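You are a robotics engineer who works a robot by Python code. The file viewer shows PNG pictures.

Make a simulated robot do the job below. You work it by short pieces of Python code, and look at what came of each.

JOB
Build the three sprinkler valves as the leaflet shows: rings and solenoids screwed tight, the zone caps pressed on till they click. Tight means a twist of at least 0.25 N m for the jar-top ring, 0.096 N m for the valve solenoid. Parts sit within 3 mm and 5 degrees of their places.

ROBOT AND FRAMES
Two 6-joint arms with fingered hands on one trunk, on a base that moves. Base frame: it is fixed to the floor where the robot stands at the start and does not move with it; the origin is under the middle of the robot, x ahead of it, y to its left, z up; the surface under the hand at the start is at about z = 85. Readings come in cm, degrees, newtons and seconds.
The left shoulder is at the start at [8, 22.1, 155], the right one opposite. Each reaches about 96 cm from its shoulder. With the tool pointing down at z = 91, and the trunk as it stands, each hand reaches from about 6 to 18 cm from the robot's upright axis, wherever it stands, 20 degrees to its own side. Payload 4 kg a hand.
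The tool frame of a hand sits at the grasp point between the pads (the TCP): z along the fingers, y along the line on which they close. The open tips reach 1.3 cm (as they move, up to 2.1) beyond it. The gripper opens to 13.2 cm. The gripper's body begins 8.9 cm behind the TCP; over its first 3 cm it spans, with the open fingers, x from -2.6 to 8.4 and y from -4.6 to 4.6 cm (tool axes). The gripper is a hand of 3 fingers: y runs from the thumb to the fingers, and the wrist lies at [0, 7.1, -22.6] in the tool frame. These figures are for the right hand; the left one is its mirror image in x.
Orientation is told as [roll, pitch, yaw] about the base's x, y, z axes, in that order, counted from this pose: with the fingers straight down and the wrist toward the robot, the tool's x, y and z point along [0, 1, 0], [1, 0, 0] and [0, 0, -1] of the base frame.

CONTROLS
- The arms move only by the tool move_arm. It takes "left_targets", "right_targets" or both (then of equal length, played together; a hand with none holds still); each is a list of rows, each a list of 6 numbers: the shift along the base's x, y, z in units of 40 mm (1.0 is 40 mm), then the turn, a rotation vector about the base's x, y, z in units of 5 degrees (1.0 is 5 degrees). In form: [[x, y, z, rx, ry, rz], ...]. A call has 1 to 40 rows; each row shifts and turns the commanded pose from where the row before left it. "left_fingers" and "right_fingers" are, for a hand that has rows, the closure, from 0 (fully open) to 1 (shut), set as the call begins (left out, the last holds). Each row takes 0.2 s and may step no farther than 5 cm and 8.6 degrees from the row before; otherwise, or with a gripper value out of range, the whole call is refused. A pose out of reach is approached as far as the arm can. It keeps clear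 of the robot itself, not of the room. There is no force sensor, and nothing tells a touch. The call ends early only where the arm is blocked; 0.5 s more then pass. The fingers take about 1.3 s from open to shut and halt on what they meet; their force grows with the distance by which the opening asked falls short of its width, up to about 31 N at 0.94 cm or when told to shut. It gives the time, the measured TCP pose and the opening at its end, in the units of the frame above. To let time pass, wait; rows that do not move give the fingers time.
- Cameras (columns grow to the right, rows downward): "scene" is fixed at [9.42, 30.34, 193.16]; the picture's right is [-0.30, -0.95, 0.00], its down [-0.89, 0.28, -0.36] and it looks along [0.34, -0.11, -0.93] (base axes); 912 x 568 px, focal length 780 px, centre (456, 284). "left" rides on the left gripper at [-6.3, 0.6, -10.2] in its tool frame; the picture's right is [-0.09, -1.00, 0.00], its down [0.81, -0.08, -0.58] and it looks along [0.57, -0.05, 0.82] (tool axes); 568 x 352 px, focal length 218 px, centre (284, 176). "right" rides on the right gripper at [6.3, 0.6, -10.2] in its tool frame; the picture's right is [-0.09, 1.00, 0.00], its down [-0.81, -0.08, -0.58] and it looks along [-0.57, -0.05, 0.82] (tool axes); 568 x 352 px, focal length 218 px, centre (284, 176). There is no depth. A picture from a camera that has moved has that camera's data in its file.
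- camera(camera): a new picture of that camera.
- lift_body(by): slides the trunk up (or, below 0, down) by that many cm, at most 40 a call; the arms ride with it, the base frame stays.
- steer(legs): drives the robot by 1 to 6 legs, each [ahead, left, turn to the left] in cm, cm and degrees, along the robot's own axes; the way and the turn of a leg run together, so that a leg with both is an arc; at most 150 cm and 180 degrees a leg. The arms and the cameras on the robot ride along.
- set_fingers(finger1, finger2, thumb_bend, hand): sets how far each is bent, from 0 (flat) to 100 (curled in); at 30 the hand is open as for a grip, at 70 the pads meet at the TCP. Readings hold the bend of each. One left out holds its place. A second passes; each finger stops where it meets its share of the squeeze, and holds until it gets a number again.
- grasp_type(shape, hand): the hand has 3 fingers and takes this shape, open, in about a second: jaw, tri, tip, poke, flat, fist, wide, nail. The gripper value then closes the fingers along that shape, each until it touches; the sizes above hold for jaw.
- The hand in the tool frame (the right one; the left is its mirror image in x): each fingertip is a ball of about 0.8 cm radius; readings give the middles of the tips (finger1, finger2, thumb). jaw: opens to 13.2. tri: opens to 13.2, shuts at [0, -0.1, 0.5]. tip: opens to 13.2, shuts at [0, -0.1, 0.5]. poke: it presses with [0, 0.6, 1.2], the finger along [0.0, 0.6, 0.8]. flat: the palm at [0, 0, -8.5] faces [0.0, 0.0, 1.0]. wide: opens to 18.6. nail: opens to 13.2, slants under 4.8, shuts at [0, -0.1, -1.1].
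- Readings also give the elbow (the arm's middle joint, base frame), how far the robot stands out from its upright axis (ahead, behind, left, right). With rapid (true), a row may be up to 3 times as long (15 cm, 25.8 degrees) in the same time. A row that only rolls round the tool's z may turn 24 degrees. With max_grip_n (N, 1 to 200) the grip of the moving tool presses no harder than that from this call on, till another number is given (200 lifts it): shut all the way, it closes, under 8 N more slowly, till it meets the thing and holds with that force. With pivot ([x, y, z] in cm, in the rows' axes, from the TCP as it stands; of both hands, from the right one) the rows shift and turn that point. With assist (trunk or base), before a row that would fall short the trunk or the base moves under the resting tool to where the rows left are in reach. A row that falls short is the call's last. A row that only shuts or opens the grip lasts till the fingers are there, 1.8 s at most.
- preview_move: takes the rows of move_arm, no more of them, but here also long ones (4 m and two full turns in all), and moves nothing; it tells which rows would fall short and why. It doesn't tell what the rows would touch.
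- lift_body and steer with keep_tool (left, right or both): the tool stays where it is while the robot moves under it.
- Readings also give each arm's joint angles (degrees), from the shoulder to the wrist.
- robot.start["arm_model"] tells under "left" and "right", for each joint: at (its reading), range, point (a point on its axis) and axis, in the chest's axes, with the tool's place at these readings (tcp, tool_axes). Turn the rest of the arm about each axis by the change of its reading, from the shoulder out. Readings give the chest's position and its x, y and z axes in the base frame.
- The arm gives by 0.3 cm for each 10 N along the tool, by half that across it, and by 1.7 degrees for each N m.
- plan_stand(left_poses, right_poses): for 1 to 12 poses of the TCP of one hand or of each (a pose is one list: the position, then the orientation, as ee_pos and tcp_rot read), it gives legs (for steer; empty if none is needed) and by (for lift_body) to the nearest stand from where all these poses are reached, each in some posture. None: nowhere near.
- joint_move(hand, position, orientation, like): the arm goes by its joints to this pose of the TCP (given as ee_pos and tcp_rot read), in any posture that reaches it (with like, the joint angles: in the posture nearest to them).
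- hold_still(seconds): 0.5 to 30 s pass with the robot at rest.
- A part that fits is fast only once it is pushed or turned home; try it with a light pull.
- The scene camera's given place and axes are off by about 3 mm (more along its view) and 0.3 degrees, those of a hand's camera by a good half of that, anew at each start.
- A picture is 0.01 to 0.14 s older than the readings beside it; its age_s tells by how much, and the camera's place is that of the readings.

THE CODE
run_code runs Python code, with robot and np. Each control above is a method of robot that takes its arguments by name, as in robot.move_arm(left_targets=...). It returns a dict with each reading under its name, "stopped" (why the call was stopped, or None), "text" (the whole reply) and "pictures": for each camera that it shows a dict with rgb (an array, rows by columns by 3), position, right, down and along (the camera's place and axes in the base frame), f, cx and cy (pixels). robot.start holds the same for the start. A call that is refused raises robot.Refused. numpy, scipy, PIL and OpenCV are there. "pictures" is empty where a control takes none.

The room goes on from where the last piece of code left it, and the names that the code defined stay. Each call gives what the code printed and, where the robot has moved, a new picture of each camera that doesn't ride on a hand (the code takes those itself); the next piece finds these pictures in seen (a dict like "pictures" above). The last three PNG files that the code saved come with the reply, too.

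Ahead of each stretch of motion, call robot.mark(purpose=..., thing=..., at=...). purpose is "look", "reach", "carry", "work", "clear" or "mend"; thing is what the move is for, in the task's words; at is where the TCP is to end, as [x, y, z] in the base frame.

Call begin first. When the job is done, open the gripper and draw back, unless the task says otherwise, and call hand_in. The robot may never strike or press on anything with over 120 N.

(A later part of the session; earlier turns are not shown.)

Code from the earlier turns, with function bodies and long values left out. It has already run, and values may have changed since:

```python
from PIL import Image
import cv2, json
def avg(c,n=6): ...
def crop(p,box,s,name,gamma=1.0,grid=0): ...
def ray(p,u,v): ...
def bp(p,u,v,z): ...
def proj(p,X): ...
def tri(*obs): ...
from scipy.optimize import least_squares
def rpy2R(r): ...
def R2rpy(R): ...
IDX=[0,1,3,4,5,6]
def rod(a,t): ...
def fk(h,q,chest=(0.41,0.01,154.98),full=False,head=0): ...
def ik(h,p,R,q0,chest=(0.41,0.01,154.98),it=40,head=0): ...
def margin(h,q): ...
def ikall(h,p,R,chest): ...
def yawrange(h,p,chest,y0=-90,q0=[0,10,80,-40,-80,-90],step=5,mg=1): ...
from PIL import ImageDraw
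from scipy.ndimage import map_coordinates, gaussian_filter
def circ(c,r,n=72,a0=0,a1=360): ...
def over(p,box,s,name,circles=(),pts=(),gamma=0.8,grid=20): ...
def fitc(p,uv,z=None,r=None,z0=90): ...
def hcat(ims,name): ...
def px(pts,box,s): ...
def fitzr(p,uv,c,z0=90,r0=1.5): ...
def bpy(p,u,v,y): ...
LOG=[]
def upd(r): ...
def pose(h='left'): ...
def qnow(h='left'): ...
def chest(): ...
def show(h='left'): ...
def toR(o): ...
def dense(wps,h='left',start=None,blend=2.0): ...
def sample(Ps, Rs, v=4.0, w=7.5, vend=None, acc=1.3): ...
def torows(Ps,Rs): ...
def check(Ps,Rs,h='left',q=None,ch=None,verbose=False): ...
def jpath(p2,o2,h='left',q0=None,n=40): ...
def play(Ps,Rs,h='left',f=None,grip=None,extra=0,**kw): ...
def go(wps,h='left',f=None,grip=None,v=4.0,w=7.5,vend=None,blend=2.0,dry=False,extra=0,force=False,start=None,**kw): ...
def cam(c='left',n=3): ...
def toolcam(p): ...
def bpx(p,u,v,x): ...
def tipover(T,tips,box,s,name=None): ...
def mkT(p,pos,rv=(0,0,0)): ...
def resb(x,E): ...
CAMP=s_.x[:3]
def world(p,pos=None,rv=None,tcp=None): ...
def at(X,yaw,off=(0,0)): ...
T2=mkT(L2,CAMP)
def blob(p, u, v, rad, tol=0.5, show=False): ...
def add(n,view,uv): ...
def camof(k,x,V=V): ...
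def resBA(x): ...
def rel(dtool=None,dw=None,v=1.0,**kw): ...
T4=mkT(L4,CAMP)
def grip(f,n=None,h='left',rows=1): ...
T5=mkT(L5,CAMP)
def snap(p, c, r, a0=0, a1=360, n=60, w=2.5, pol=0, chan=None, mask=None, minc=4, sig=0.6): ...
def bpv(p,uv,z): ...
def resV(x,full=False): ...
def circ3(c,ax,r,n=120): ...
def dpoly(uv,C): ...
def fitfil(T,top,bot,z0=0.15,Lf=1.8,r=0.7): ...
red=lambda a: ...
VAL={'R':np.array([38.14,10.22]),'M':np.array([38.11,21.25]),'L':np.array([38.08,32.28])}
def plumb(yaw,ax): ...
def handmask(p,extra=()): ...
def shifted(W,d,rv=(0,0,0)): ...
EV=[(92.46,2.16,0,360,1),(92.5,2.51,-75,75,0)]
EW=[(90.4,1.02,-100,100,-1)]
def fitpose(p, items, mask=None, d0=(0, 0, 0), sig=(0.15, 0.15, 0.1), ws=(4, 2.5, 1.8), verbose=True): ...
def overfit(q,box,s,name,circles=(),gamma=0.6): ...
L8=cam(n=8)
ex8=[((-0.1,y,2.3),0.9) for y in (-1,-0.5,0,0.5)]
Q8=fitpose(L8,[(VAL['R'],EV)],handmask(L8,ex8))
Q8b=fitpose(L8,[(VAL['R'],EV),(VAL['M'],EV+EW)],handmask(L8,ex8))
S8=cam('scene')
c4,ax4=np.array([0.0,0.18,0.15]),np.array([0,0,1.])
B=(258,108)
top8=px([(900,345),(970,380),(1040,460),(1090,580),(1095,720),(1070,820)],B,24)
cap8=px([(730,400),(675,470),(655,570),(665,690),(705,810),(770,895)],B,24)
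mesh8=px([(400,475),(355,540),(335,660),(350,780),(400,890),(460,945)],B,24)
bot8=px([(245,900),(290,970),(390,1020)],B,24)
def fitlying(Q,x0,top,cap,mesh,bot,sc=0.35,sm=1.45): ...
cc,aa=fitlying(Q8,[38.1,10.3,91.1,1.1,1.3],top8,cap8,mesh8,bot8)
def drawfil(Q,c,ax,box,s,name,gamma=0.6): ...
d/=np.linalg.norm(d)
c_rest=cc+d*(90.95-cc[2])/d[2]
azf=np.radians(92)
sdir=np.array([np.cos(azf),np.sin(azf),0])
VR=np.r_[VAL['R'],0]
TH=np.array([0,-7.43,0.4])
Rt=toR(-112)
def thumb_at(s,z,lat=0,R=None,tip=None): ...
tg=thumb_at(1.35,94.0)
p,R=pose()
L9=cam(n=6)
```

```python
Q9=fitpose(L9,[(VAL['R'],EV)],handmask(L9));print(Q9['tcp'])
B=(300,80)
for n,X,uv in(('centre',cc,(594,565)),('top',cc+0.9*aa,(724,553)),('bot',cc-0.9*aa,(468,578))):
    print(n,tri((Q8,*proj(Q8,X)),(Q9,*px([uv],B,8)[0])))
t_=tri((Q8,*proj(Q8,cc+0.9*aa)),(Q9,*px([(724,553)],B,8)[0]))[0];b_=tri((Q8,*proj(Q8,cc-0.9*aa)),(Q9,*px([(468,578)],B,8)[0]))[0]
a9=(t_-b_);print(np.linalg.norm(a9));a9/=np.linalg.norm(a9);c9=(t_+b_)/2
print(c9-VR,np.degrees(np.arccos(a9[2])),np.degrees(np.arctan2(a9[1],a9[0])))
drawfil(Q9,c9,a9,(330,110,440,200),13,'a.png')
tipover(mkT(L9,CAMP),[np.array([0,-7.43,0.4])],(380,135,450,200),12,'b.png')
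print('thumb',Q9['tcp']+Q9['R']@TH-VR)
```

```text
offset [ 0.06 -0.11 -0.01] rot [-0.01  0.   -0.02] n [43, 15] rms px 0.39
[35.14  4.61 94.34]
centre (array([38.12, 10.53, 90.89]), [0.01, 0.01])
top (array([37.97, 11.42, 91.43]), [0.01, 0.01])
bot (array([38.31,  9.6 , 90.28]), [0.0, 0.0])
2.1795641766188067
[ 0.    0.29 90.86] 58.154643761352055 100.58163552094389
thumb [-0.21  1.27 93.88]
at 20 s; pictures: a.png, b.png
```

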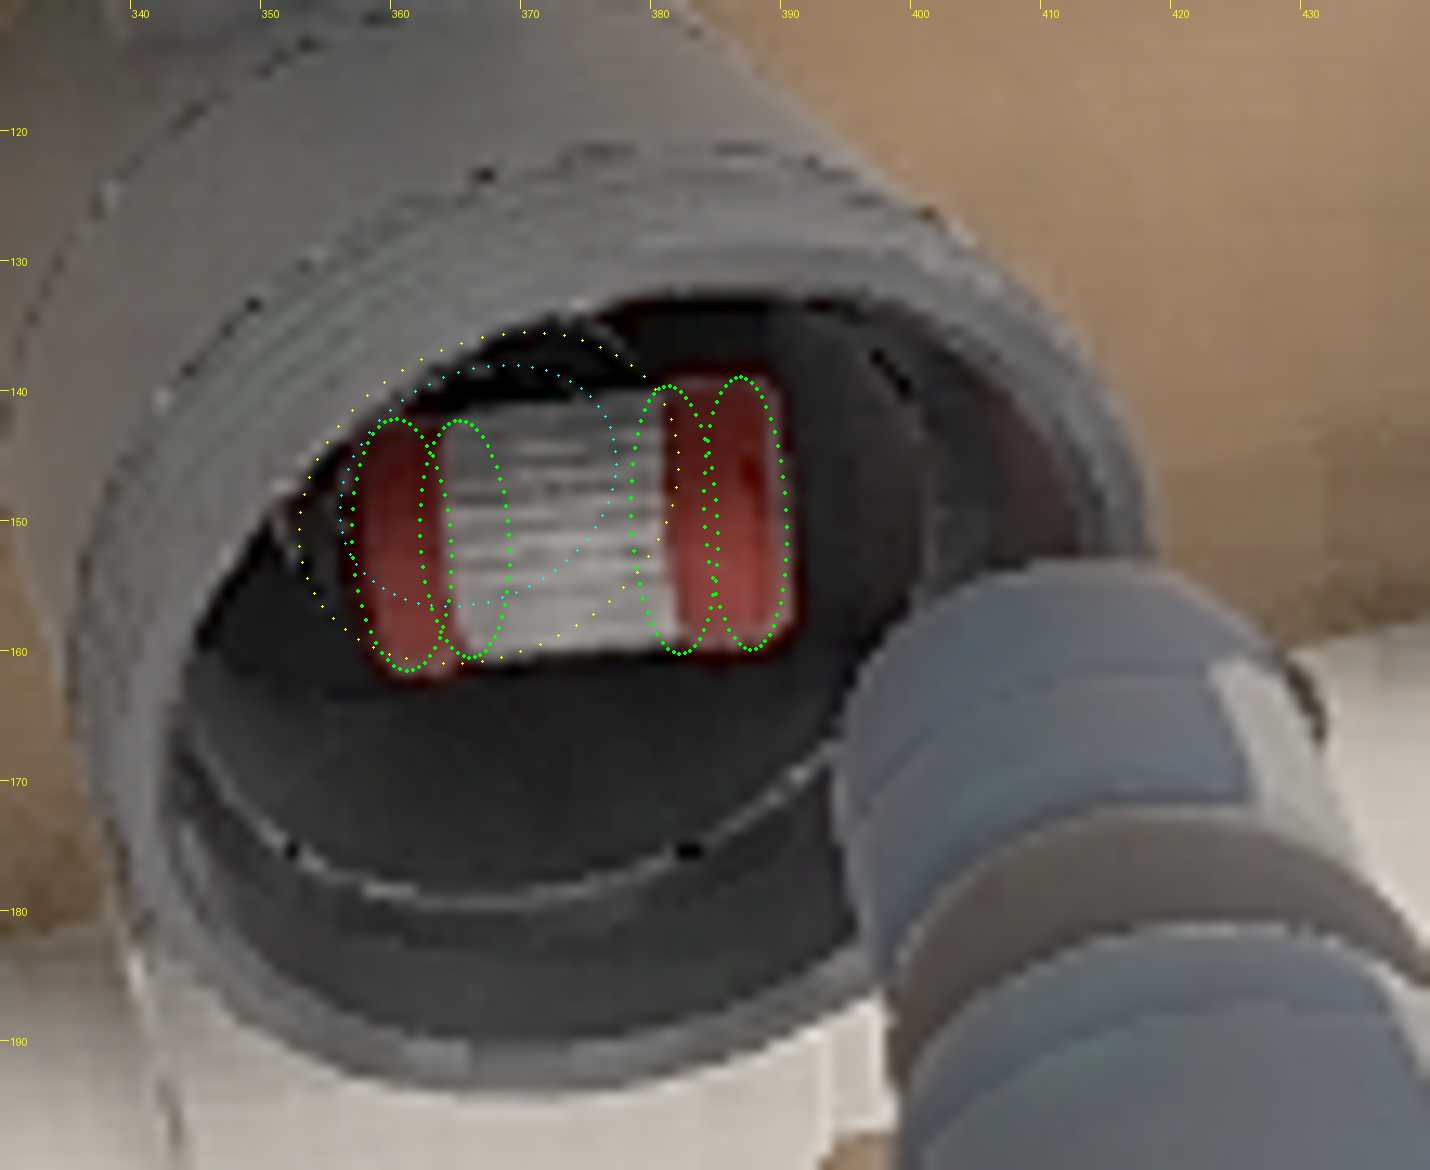

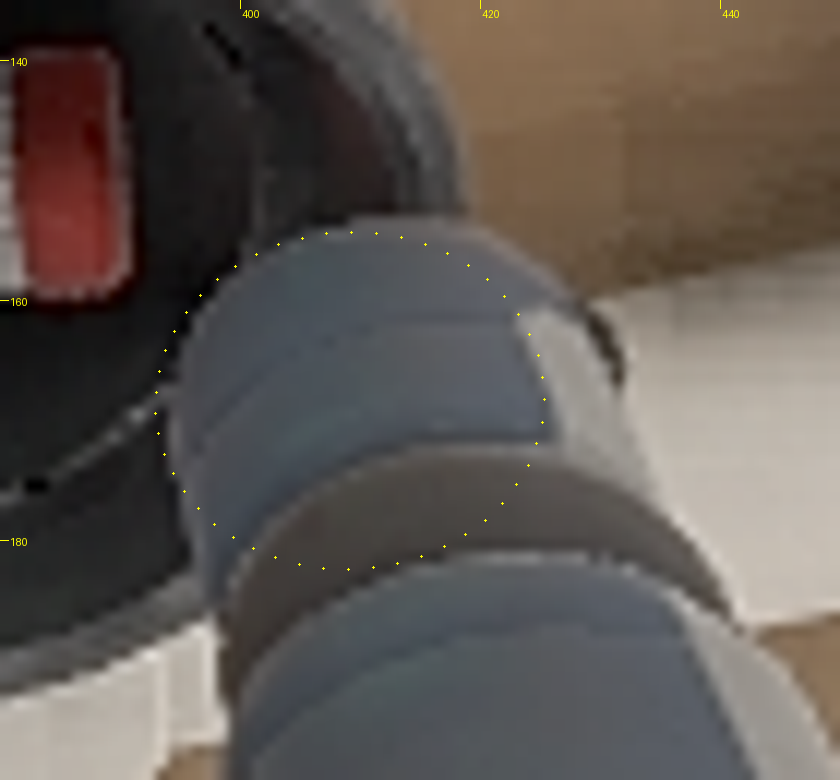

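```python
TH=np.array([-0.05,-7.48,0.4])
p,R=pose();th=Q9['tcp']+Q9['R']@TH-VR;print(th)
def thw(X):return p+(np.array(X)-th)
go([(thw([-0.12,1.2,93.2]),R),(thw([-0.12,1.2,92.6]),R)],v=0.5,blend=0.2);show()
L10=cam(n=4);Q10=fitpose(L10,[(VAL['R'],EV)],handmask(L10));print('thumb',Q10['tcp']+Q10['R']@TH-VR)
drawfil(Q10,c9,a9,(335,115,455,215),12,'a.png')
```

```text
[-0.24  1.33 93.88]
t 21.5 stop None pos [35.24, 4.45, 93.45] rot [-0.2, 0.5, -111.8] w 13.18 
  tips [[-1.16, 7.38, 0.53], [1.25, 7.35, 0.46], [0.1, -7.67, 0.31]] bend [30.0, 30.0, 28.0] 
  q [-44.9, -5.6, 0.0, 99.8, -38.8, -108.1, -74.9] chest [0.22, -0.16, 155.05]
offset [ 0.03 -0.04 -0.12] rot [-0.02  0.07 -0.01] n [38, 14] rms px 0.37
thumb [-0.15  1.15 92.98]
at 22 s; pictures: scene, a.png
```

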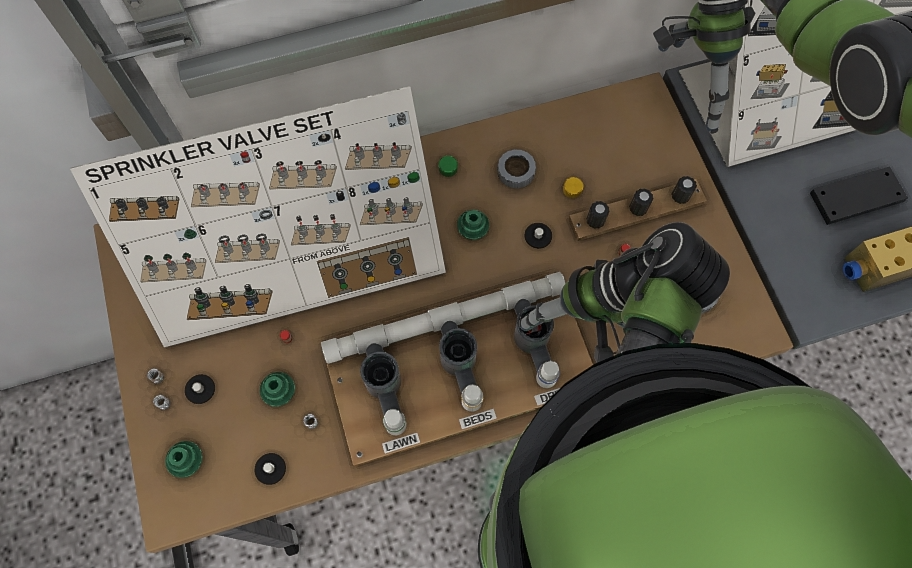

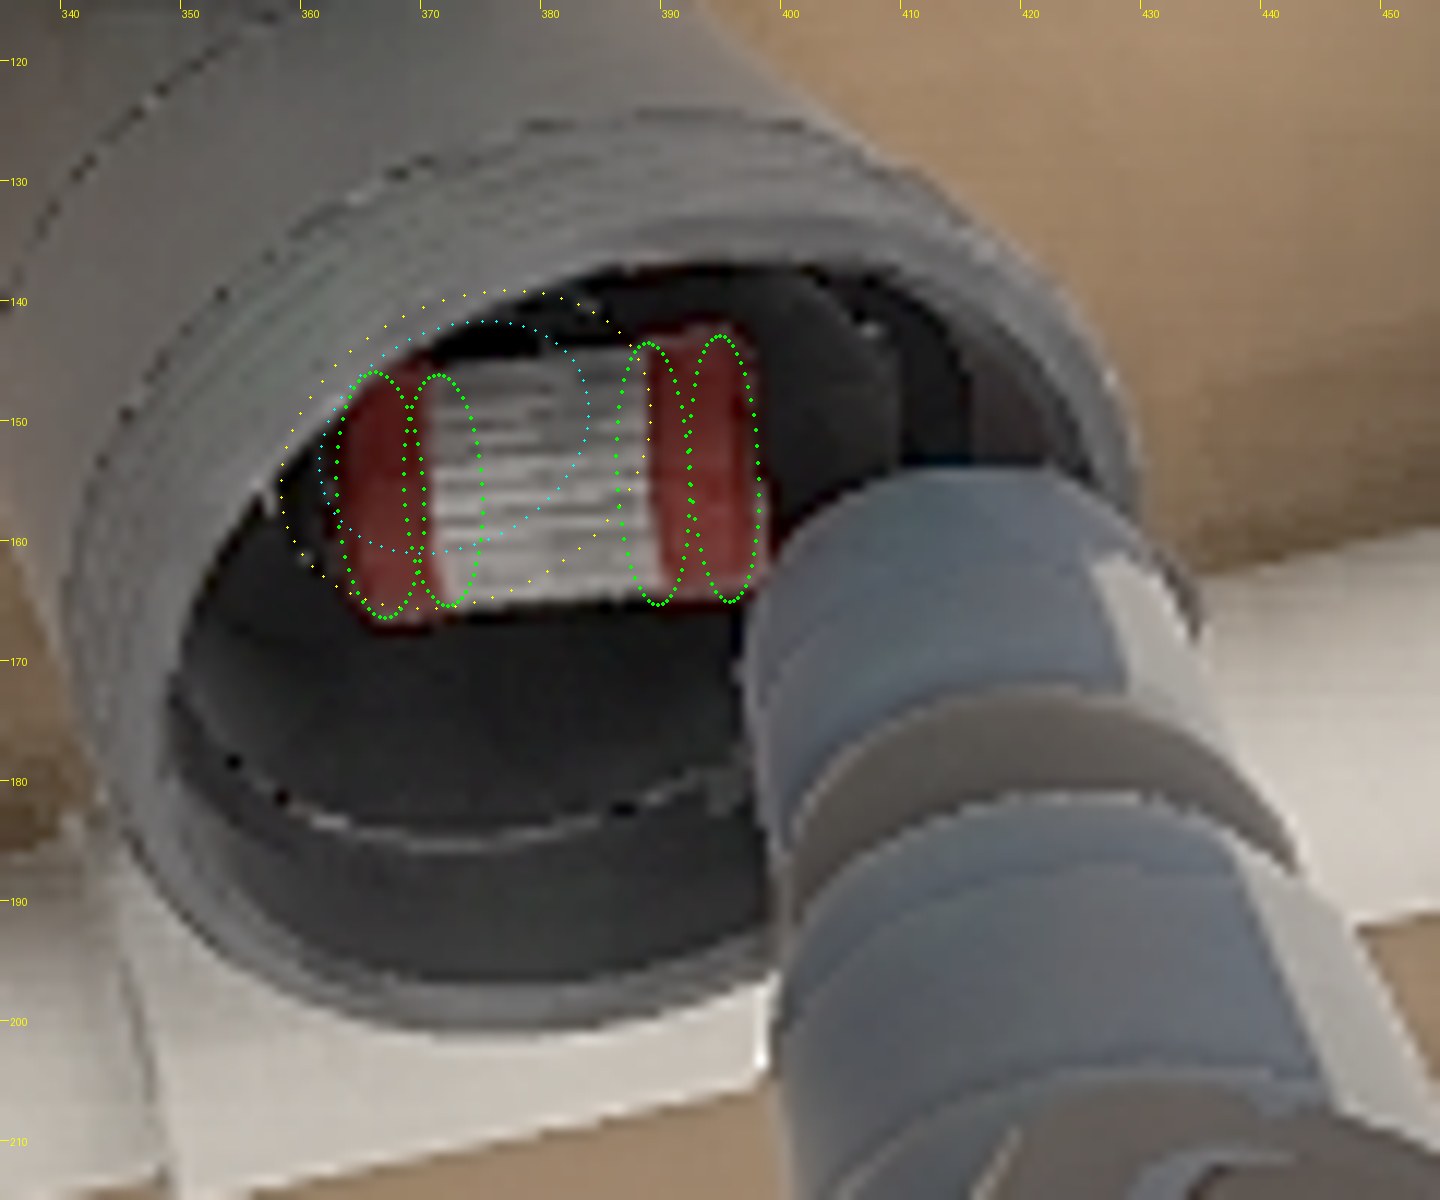

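```python
def rows_(ds,h='left',f=None,**kw):
    rows=[list(map(float,np.r_[np.array(d[:3])/4,(np.array(d[3:])/5 if len(d)>3 else np.zeros(3))])) for d in ds]
    a={h+'_targets':rows}
    if f is not None:a[h+'_fingers']=float(f)
    r=upd(robot.move_arm(**a,**kw))
    if r['stopped']:print('STOPPED',r['stopped'])
    return r
def thumbnow(L,Q):
    return Q['tcp']+Q['R']@(L['tips'][2]*[0,1,1]+[-0.05,-0.05,0])-VR
rows_([(0,-0.03,0.25),(0.01,-0.1,0.2),(0.0,-0.07,0.0)]);show()
L11=cam(n=4);Q11=fitpose(L11,[(VAL['R'],EV)],handmask(L11));print('thumb',thumbnow(L11,Q11))
drawfil(Q11,c9,a9,(335,115,455,215),12,'a.png')
```

```text
t 22.5 stop None pos [35.08, 4.37, 93.66] rot [-0.4, -0.3, -111.9] w 13.17 
  tips [[-1.16, 7.38, 0.53], [1.25, 7.35, 0.46], [0.02, -7.39, 0.54]] bend [30.0, 30.0, 30.0] 
  q [-44.7, -5.7, 0.0, 100.4, -38.3, -108.2, -75.2] chest [0.22, 0.0, 155.13]
offset [ 0.25 -0.04 -0.21] rot [-0.01  0.01 -0.01] n [37, 12] rms px 0.33
thumb [-0.09  1.03 92.87]
at 23 s; pictures: scene, a.png
```

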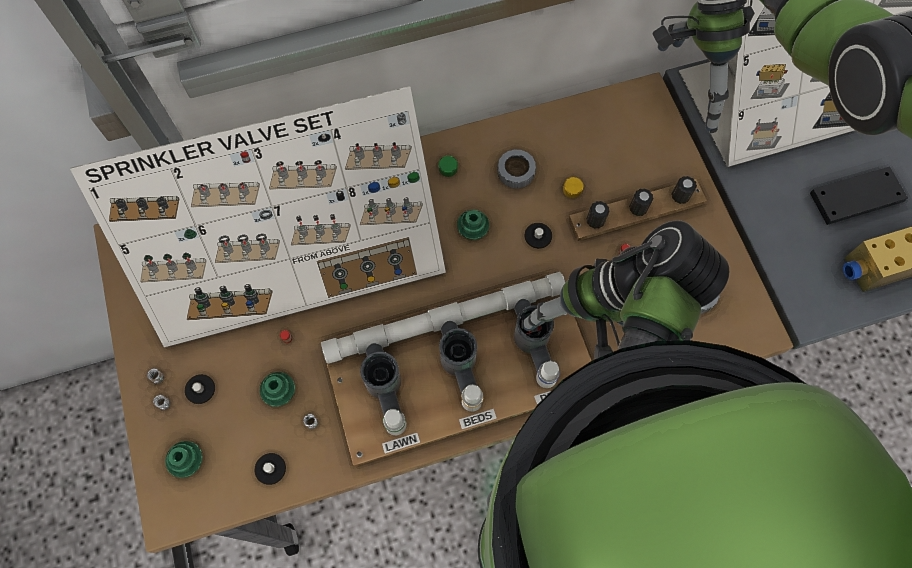

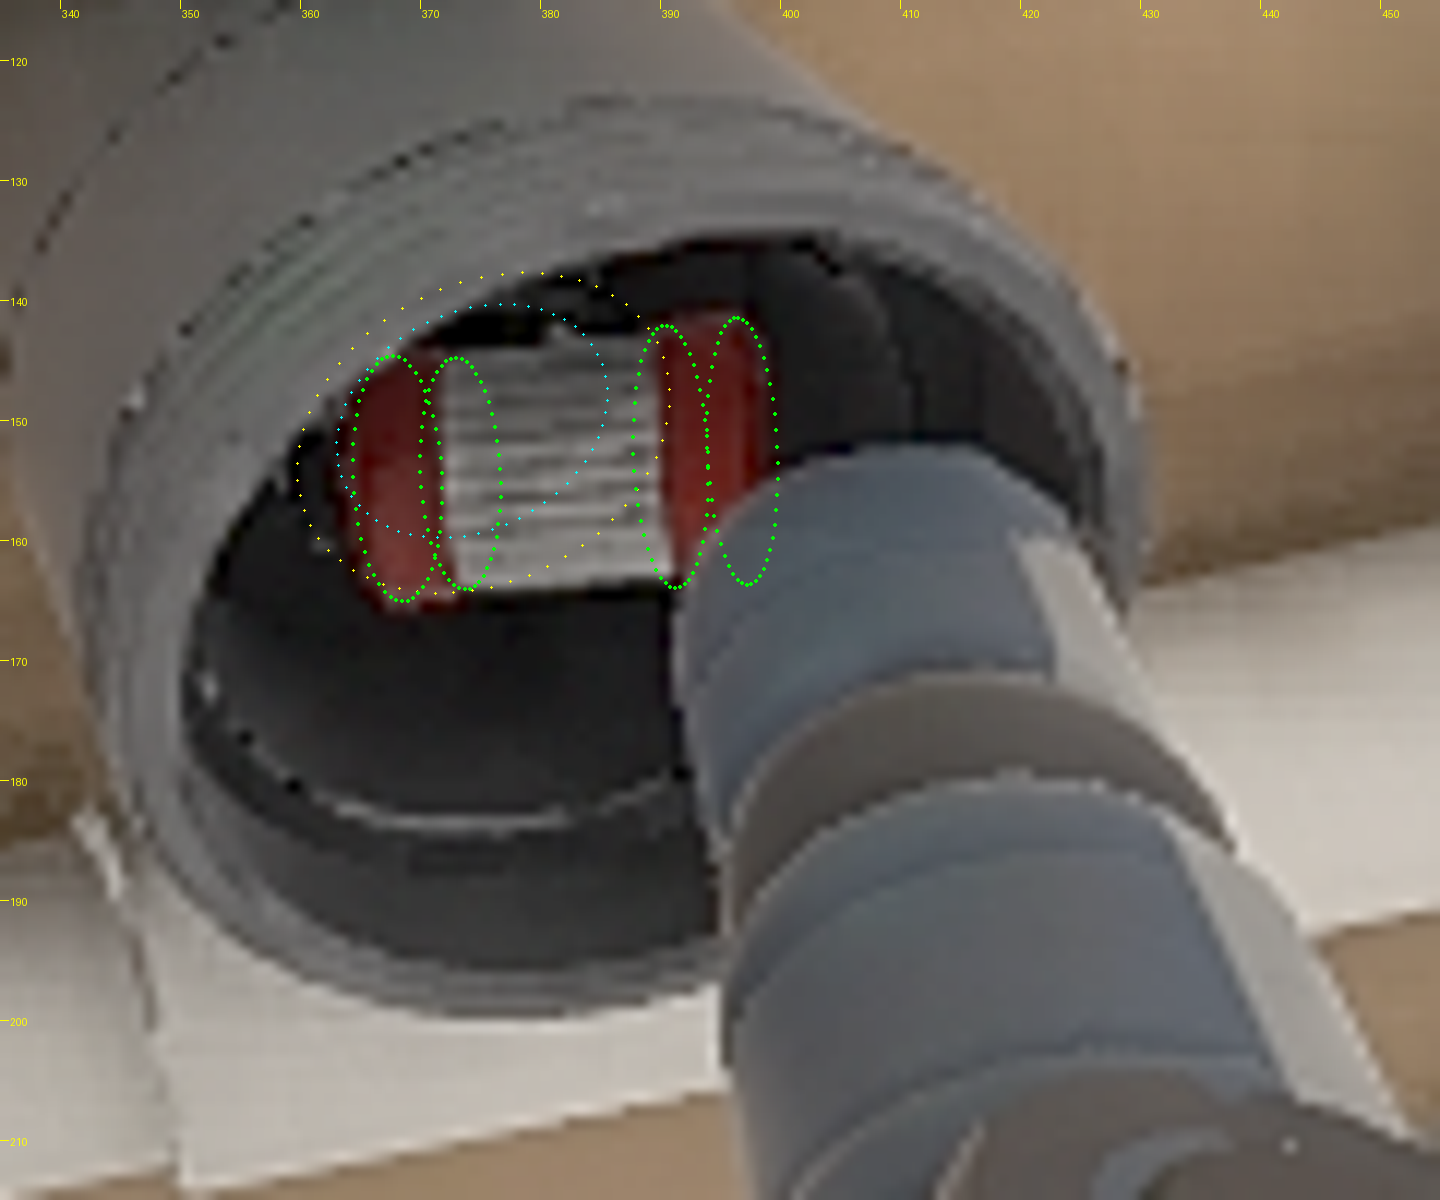

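```python
rows_([(0,0.04,-0.18),(0,0,-0.17),(0,0,0),(0.01,-0.17,0.0),(0.02,-0.17,0.0),(0.01,-0.17,0.0)]);show()
L12=cam(n=4);Q12=fitpose(L12,[(VAL['R'],EV)],handmask(L12));print('thumb',thumbnow(L12,Q12))
drawfil(Q12,c9,a9,(335,115,455,215),12,'a.png')
```

```text
t 24.1 stop None pos [35.29, 3.81, 93.5] rot [-0.4, -0.3, -112.0] w 13.18 
  tips [[-1.16, 7.38, 0.53], [1.25, 7.35, 0.46], [-0.03, -7.47, 0.44]] bend [30.0, 30.0, 29.0] 
  q [-45.2, -5.2, 0.0, 99.5, -38.1, -108.2, -74.6] chest [0.23, 0.0, 155.14]
offset [ 0.12  0.05 -0.27] rot [0.02 0.02 0.  ] n [40, 11] rms px 0.45
thumb [ 0.03  0.64 92.75]
at 24 s; pictures: scene, a.png
```

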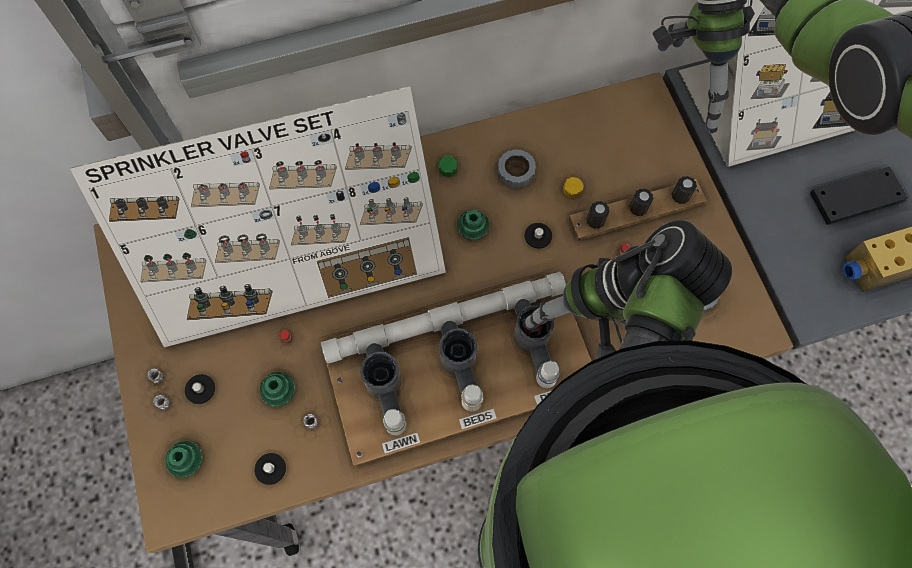

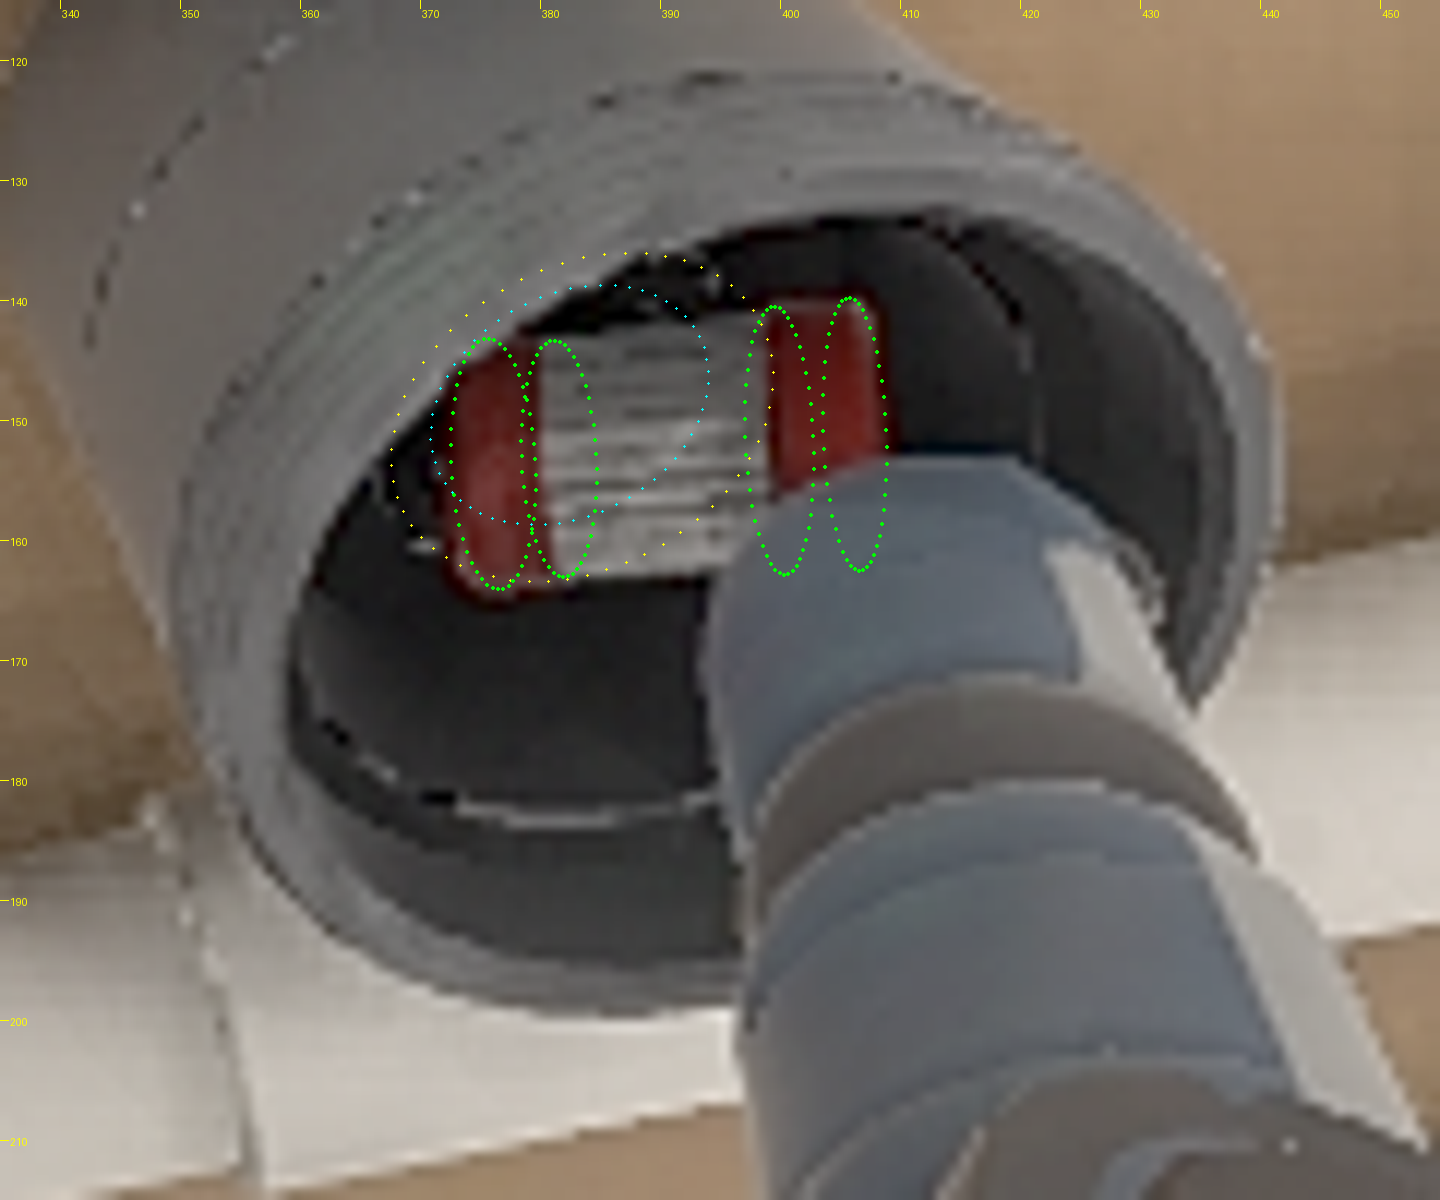

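```python
def cyl_render(Q,c,ax,prof,box,k=3):
    # ray-cast a stack of cylinders; prof: [(s0,s1,r,label)] along ax; returns label picture
    us=box[0]+(np.arange((box[2]-box[0])*k)+.5)/k;vs=box[1]+(np.arange((box[3]-box[1])*k)+.5)/k
    U,Vv=np.meshgrid(us,vs)
    d=Q['along']+((U-Q['cx'])/Q['f'])[...,None]*Q['right']+((Vv-Q['cy'])/Q['f'])[...,None]*Q['down']
    o=Q['position']-c;oa=o@ax;da=d@ax;op=o-oa*ax;dp=d-da[...,None]*ax
    A=(dp*dp).sum(-1);Bq=dp@op;best=np.full(U.shape,1e9);lab=np.zeros(U.shape,int)
    for s0,s1,r,l in prof:
        disc=Bq**2-A*(op@op-r*r);ok=disc>0;sq=np.sqrt(np.maximum(disc,0));t0=(-Bq-sq)/A;t1=(-Bq+sq)/A
        ta=(s0-oa)/da;tb=(s1-oa)/da;lo=np.maximum(t0,np.minimum(ta,tb));hi=np.minimum(t1,np.maximum(ta,tb))
        hit=ok&(lo<hi)&(lo<best);best[hit]=lo[hit];lab[hit]=l
    return lab,best
def soft(lab,l,k=3,sig=0.6):
    m=(lab==l).astype(np.float32);m=cv2.resize(m,None,fx=1/k,fy=1/k,interpolation=cv2.INTER_AREA);return gaussian_filter(m,sig)
def redness(a):
    a=a.astype(float);return np.clip(((a[...,0]-(a[...,1]+a[...,2])/2)/(a.sum(2)/3+25)-0.1)/0.45,0,1)
views=[(L8,Q8,(262,118,308,154)),(L9,Q9,(352,134,396,168)),(L10,Q10,(358,138,404,172)),(L12,Q12,(366,134,414,170))]
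def fingermask(L,box):
    a=L['rgb'][box[1]:box[3],box[0]:box[2]].astype(float);m=((a[...,2]-a[...,0])>6)&(a.sum(2)>120)
    m=cv2.morphologyEx(m.astype(np.uint8),cv2.MORPH_OPEN,np.ones((3,3),np.uint8));return cv2.dilate(m,np.ones((5,5),np.uint8))>0
def axof(t,a):return np.array([np.sin(t)*np.cos(a),np.sin(t)*np.sin(a),np.cos(t)])
def FP(Lf=1.9,r=0.7,ct=0.42,cb=0.42):return [(Lf/2-ct,Lf/2,r,1),(-Lf/2+cb,Lf/2-ct,r-0.04,2),(-Lf/2,-Lf/2+cb,r,1)]
def costF(x,views,prof=None):
    o=0
    for L,Q,box in views:
        lab,_=cyl_render(Q,x[:3],axof(x[3],x[4]),FP(*x[5:9]) if prof is None else prof,box)
        R_=redness(Q['rgb'][box[1]:box[3],box[0]:box[2]]);e=(soft(lab,1)-R_)*~fingermask(Q,box);o+=(e**2).sum()
    return o
from scipy.optimize import minimize
x0=np.array([38.12,10.53,90.9,np.radians(67),np.radians(95),1.9,0.7,0.42,0.42])
def nm(f,x0,st,it=1200):
    return minimize(f,x0,method='Nelder-Mead',options=dict(initial_simplex=np.vstack([x0,x0+np.diag(st)]),maxfev=it,xatol=0.003,fatol=0.02))
s=nm(lambda x:costF(x,views),x0,[.06,.06,.1,.05,.05,.08,.03,.05,.05]);xF=s.x
print(s.fun,xF[:3]-VR,np.degrees(xF[3:5]),xF[5:])
aF=axof(*xF[3:5]);up=np.array([0,0,1.])-aF*aF[2];up/=np.linalg.norm(up);print('UT',xF[:3]+aF*xF[5]/2+up*xF[6]-VR)
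def cmpF(views,x,name,prof=None):
    ims=[]
    for L,Q,box in views:
        lab,_=cyl_render(Q,x[:3],axof(x[3],x[4]),FP(*x[5:9]) if prof is None else prof,box,k=8)
        im=np.array(crop(Q,box,8,None,0.6));e=(np.abs(np.diff(lab,axis=0,prepend=lab[:1]))+np.abs(np.diff(lab,axis=1,prepend=lab[:,:1])))>0;im[e]=(0,255,0);ims.append(Image.fromarray(im))
    hcat(ims,name)
cmpF(views,xF,'a.png')
for r in LOG[-5:]:
    q=np.array(r['left_joint angles'])[IDX];print(r['left_ee_pos'],fk('left',q,np.array(r['chest position']))[0])
for L,Q in((L8,Q8),(L9,Q9),(L10,Q10),(L11,Q11),(L12,Q12)):print(Q['tcp'],L['position']-L['R']@np.array([-6.3,.6,-10.2]))
```

```text
52.80400459866022 [-0.01  0.29 90.88] [66.39 96.47] [1.97 0.68 0.43 0.45]
UT [-0.08  0.91 91.9 ]
[38.48, 10.58, 95.87] [37.92 10.54 96.11]
[35.08, 4.72, 94.35] [34.64  4.53 94.61]
[35.24, 4.45, 93.45] [34.86  4.29 93.58]
[35.08, 4.37, 93.66] [34.81  4.35 93.88]
[35.29, 3.81, 93.5] [34.81  3.91 93.65]
[38.32 10.37 93.59] [38.23 10.53 93.84]
[35.14  4.61 94.34] [35.05  4.69 94.7 ]
[35.26  4.4  93.32] [35.24  4.41 93.44]
[35.33  4.33 93.45] [35.15  4.35 93.81]
[35.41  3.87 93.23] [35.29  3.87 93.58]
at 24 s; pictures: a.png
```

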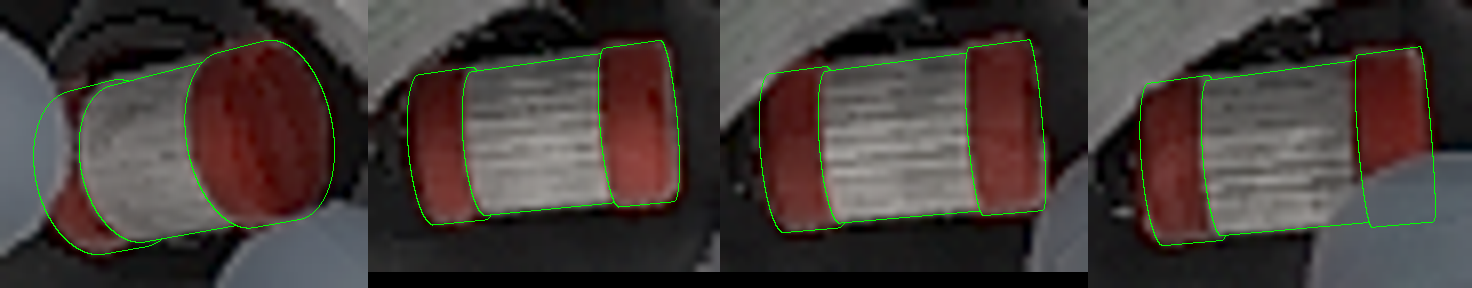

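```python
rows_([(-0.06,0.27,0.03),(-0.07,0.27,0),(0,0,-0.14),(0,0,-0.14)]);show()
L13=cam(n=4);Q13=fitpose(L13,[(VAL['R'],EV)],handmask(L13));print('thumb',thumbnow(L13,Q13))
def viewF(Q,x,box,s,name):
    lab,_=cyl_render(Q,x[:3],axof(x[3],x[4]),FP(2.0,0.69,0.43,0.45),box,k=s)
    im=np.array(crop(Q,box,s,None,0.6,10));e=(np.abs(np.diff(lab,axis=0,prepend=lab[:1]))+np.abs(np.diff(lab,axis=1,prepend=lab[:,:1])))>0;im[e]=(0,255,0)
    im=Image.fromarray(im)
    if name:im.save(name)
    return im
viewF(Q13,xF,(335,115,455,215),12,'a.png')
```

```text
t 25.2 stop None pos [35.3, 4.31, 93.05] rot [-0.4, -0.3, -112.0] w 13.18 
  tips [[-1.16, 7.38, 0.53], [1.25, 7.35, 0.46], [-0.03, -7.47, 0.44]] bend [30.0, 30.0, 29.0] 
  q [-44.7, -5.8, 0.0, 99.6, -38.1, -107.5, -74.7] chest [0.23, 0.0, 155.14]
offset [ 0.03  0.05 -0.14] rot [ 0.01 -0.    0.01] n [41, 11] rms px 0.41
thumb [-0.05  1.13 92.43]
at 25 s; pictures: scene, a.png
```

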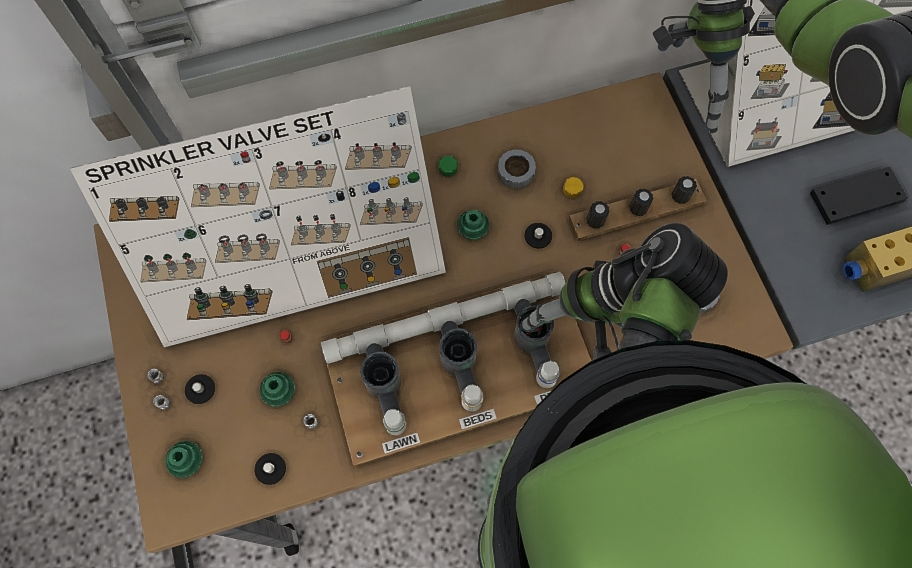

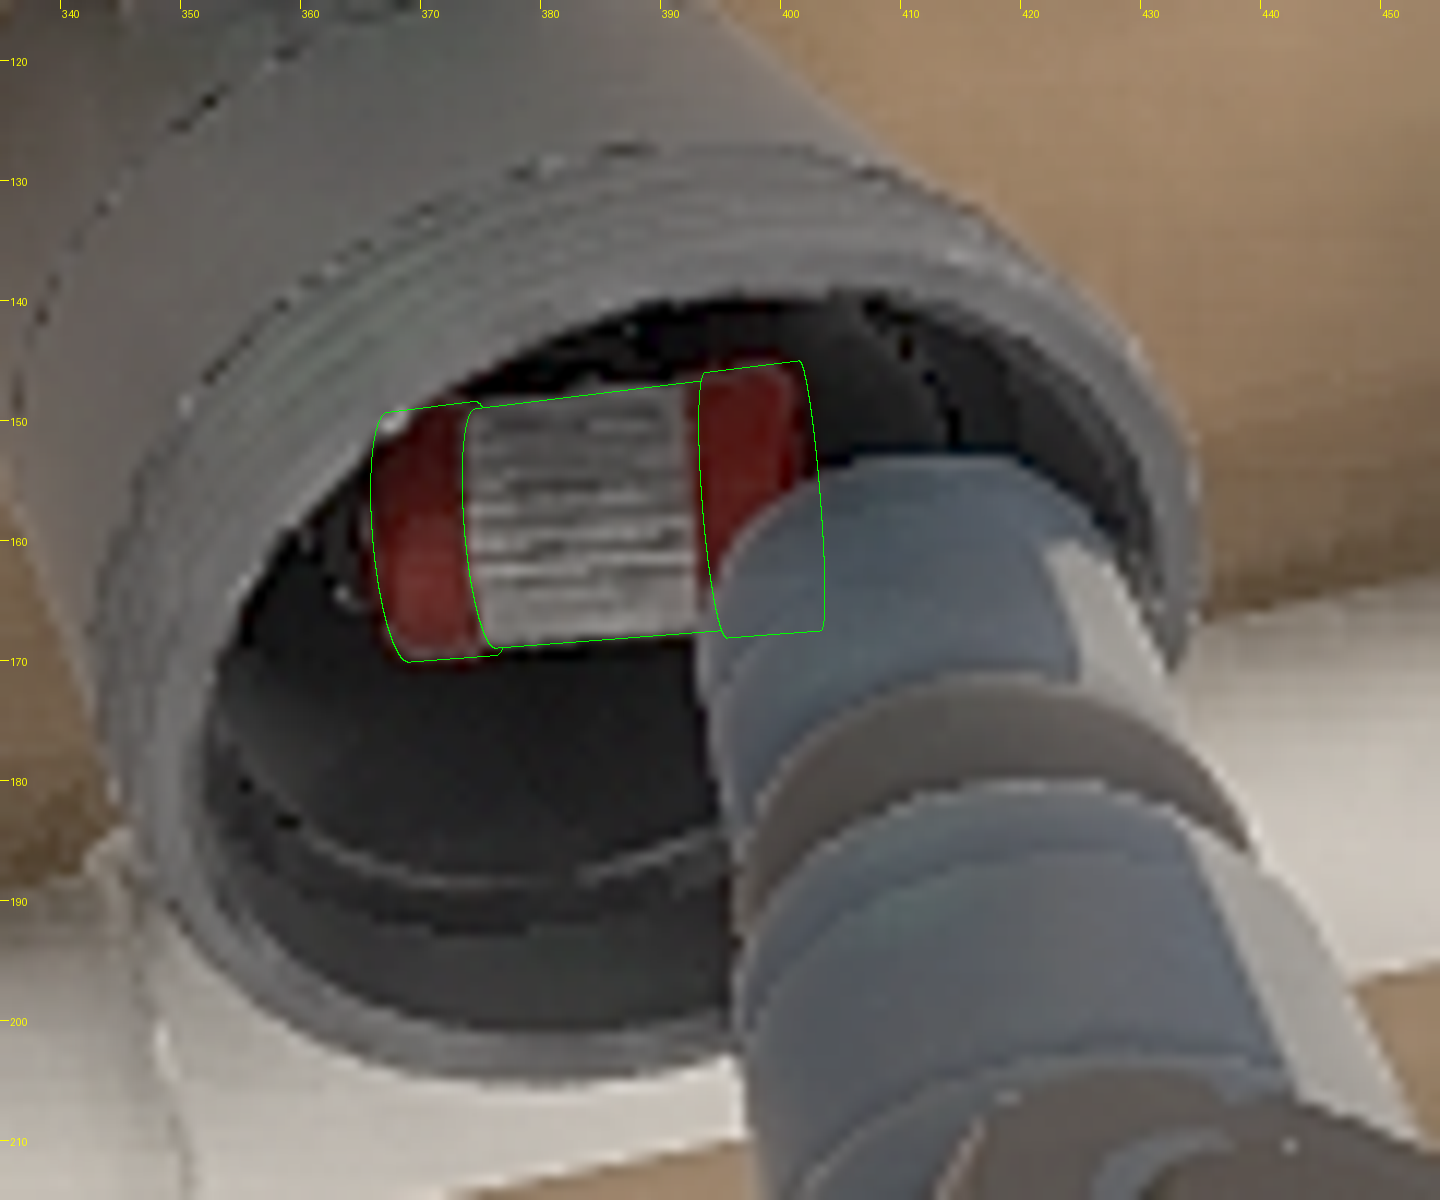

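```python
rows_([(0.01,-0.15,0.01),(0.01,-0.15,0.01),(0.01,-0.15,0.01)]);show()
def lookF(x0):
    L=cam(n=4);Q=fitpose(L,[(VAL['R'],EV)],handmask(L));print('thumb',thumbnow(L,Q))
    u,v=proj(Q,[38.14,10.4,90.9]);box=(int(u-28),int(v-22),int(u+28),int(v+22))
    pf=FP(2.0,0.69,0.43,0.45)
    best=None
    for dt in(0,-0.35,-0.7):
        s=nm(lambda x:costF(x,[(L,Q,box)],pf)+((x[2]-90.85)/0.1)**2,x0[:5]+[0,0,0,dt,0],[.06,.06,.06,.1,.1],400)
        if best is None or s.fun<best.fun:best=s
    x=best.x;print(best.fun,x[:3]-VR,np.degrees(x[3:5]))
    viewF(Q,x,(int(u-60),int(v-45),int(u+60),int(v+55)),12,'a.png');return L,Q,x
L14,Q14,x14=lookF(xF)
```

```text
t 26.4 stop None pos [35.26, 3.83, 93.07] rot [-0.4, -0.2, -112.0] w 13.09 
  tips [[-1.16, 7.38, 0.53], [1.25, 7.35, 0.46], [-0.03, -7.47, 0.44]] bend [30.0, 30.0, 31.0] 
  q [-45.4, -5.2, 0.0, 98.9, -38.0, -107.8, -74.0] chest [0.23, 0.0, 155.14]
offset [-0.   -0.   -0.16] rot [ 0.04  0.06 -0.  ] n [41, 13] rms px 0.41
thumb [-0.13  0.61 92.43]
44.18798371893555 [ 0.04  0.32 90.82] [72.02 96.54]
at 26 s; pictures: scene, a.png
```

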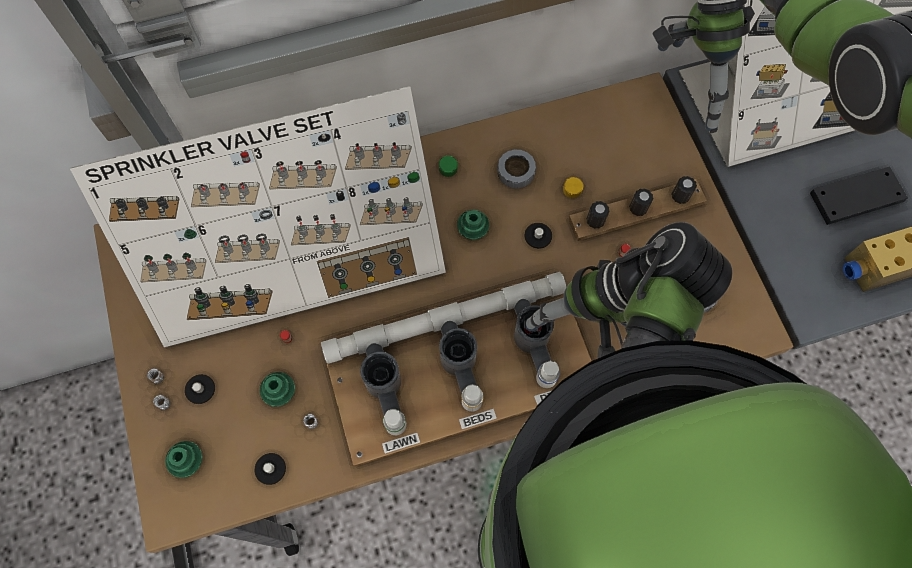

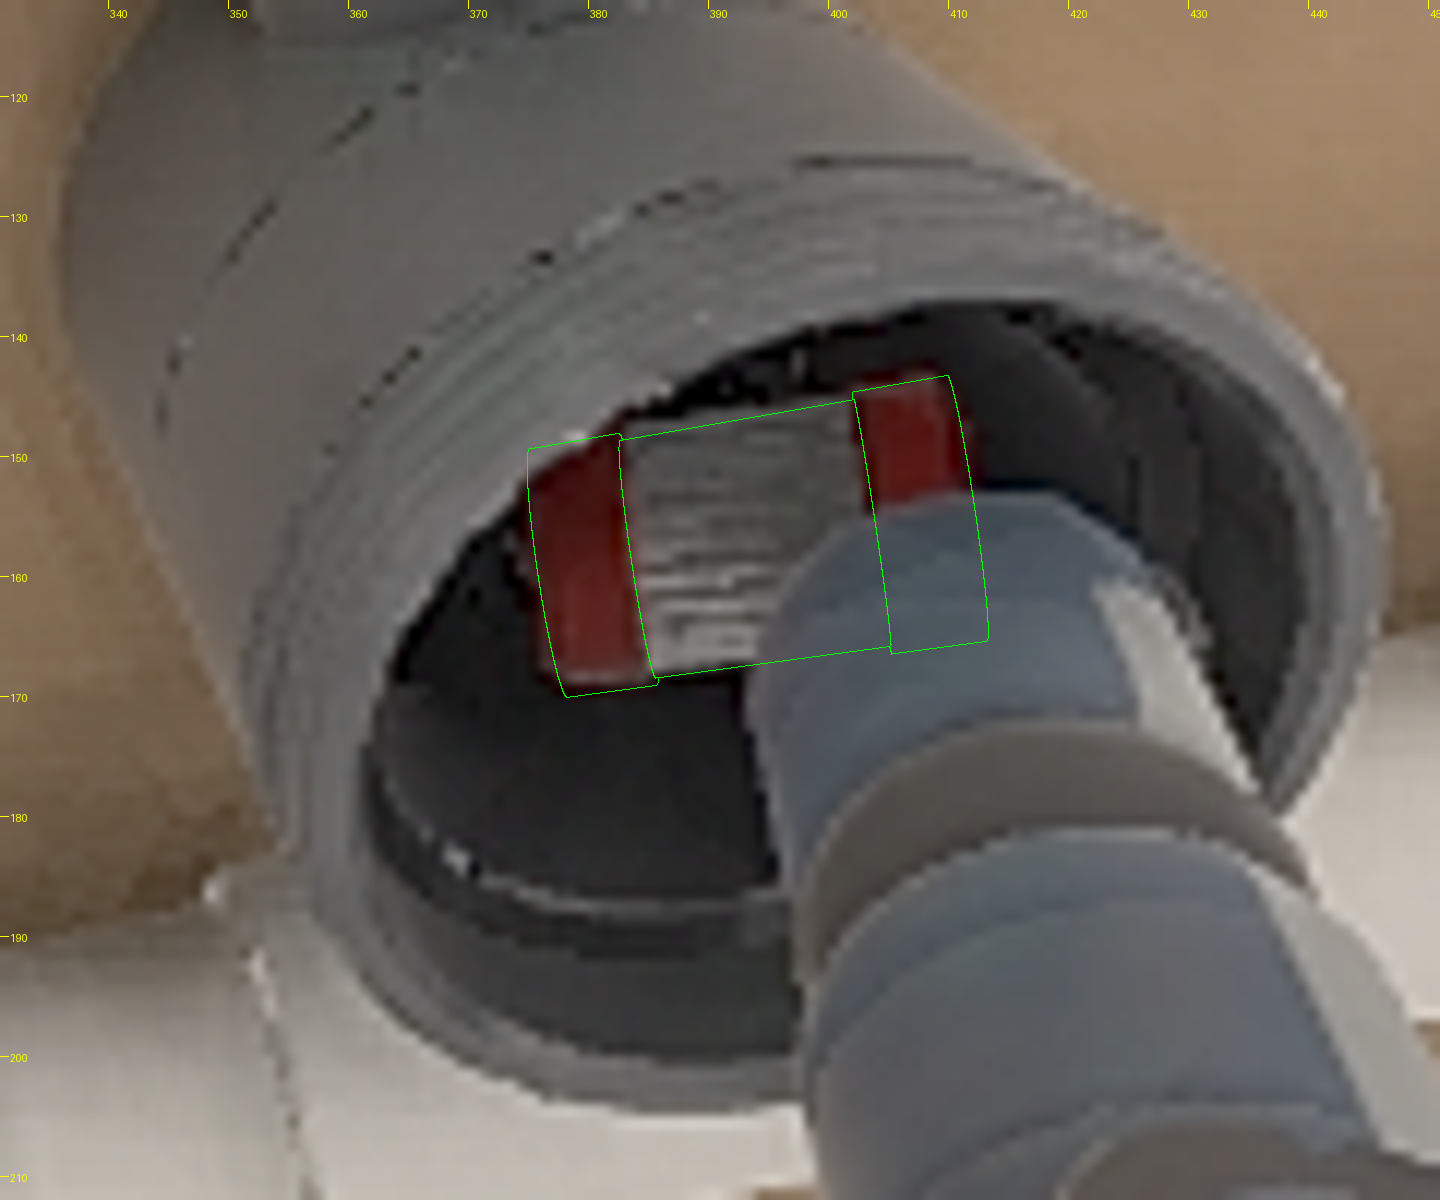

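```python
for n,T,uv in(('b64',T2,(206.5,129.3)),('b68',T5,(222,130.3))):
    X=bpx(T,*uv,-2.15);print(n,X)
TH2=np.array([0,-2.65,0.55]);Rh=plumb(-90,[0,-np.tan(np.radians(8)),1])
tg=VR+[-0.12,1.2,93.9]-Rh@TH2
print(tg,ik('left',tg,Rh,qnow(),chest()),ik('left',tg+[0,0,1.5],Rh,qnow(),chest()))
p,R=pose()
rows_([(0,0,0.4),(0,0,0.9),(0,0,0.9)])
upd(robot.set_fingers(thumb_bend=60,hand='left'));show()
go([(tg+[0,0,1.0],Rh),(tg,Rh)],v=1.5,w=5,blend=0.7);show()
L15=cam(n=6);Q15=fitpose(L15,[(VAL['R'],EV)],handmask(L15));print('thumb',thumbnow(L15,Q15))
viewF(Q15,xF,(240,90,370,200),11,'a.png')
tipover(mkT(L15,CAMP),[L15['tips'][2]],(290,125,380,205),16,'b.png')
```

```text
b64 [-2.15  3.19 -1.38]
b68 [-2.15  2.56 -1.35]
[38.02  8.87 94.81] (array([ -29.45,   -5.32,  102.79,  -29.76, -111.63,  -68.25]), np.float64(0.008605058663383642)) (array([ -29.45,   -5.22,  105.18,  -30.28, -113.79,  -69.59]), np.float64(8.227577385786154e-06))
t 28.9 stop None pos [35.28, 3.91, 95.21] rot [-0.4, -0.3, -112.0] w 11.48 
  tips [[-1.16, 7.38, 0.53], [1.25, 7.35, 0.46], [0.04, -5.5, 0.98]] bend [30.0, 30.0, 32.0] 
  q [-45.2, -5.3, 0.0, 102.8, -38.8, -110.6, -76.6] chest [0.23, 0.0, 155.14]
t 30.6 stop None pos [38.13, 8.89, 94.94] rot [0.4, -8.2, -90.2] w 10.4 
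  tips [[-1.16, 7.38, 0.53], [1.25, 7.35, 0.46], [0.01, -4.5, 0.95]] bend [30.0, 30.0, 34.0] 
  q [-30.0, -6.2, 0.0, 104.4, -29.9, -112.0, -68.0] chest [0.24, 0.03, 155.14]
offset [-0.04 -0.05 -0.05] rot [ 0.01  0.06 -0.01] n [49, 22] rms px 0.45
thumb [-0.09  2.99 93.29]
at 31 s; pictures: scene, a.png, b.png
```

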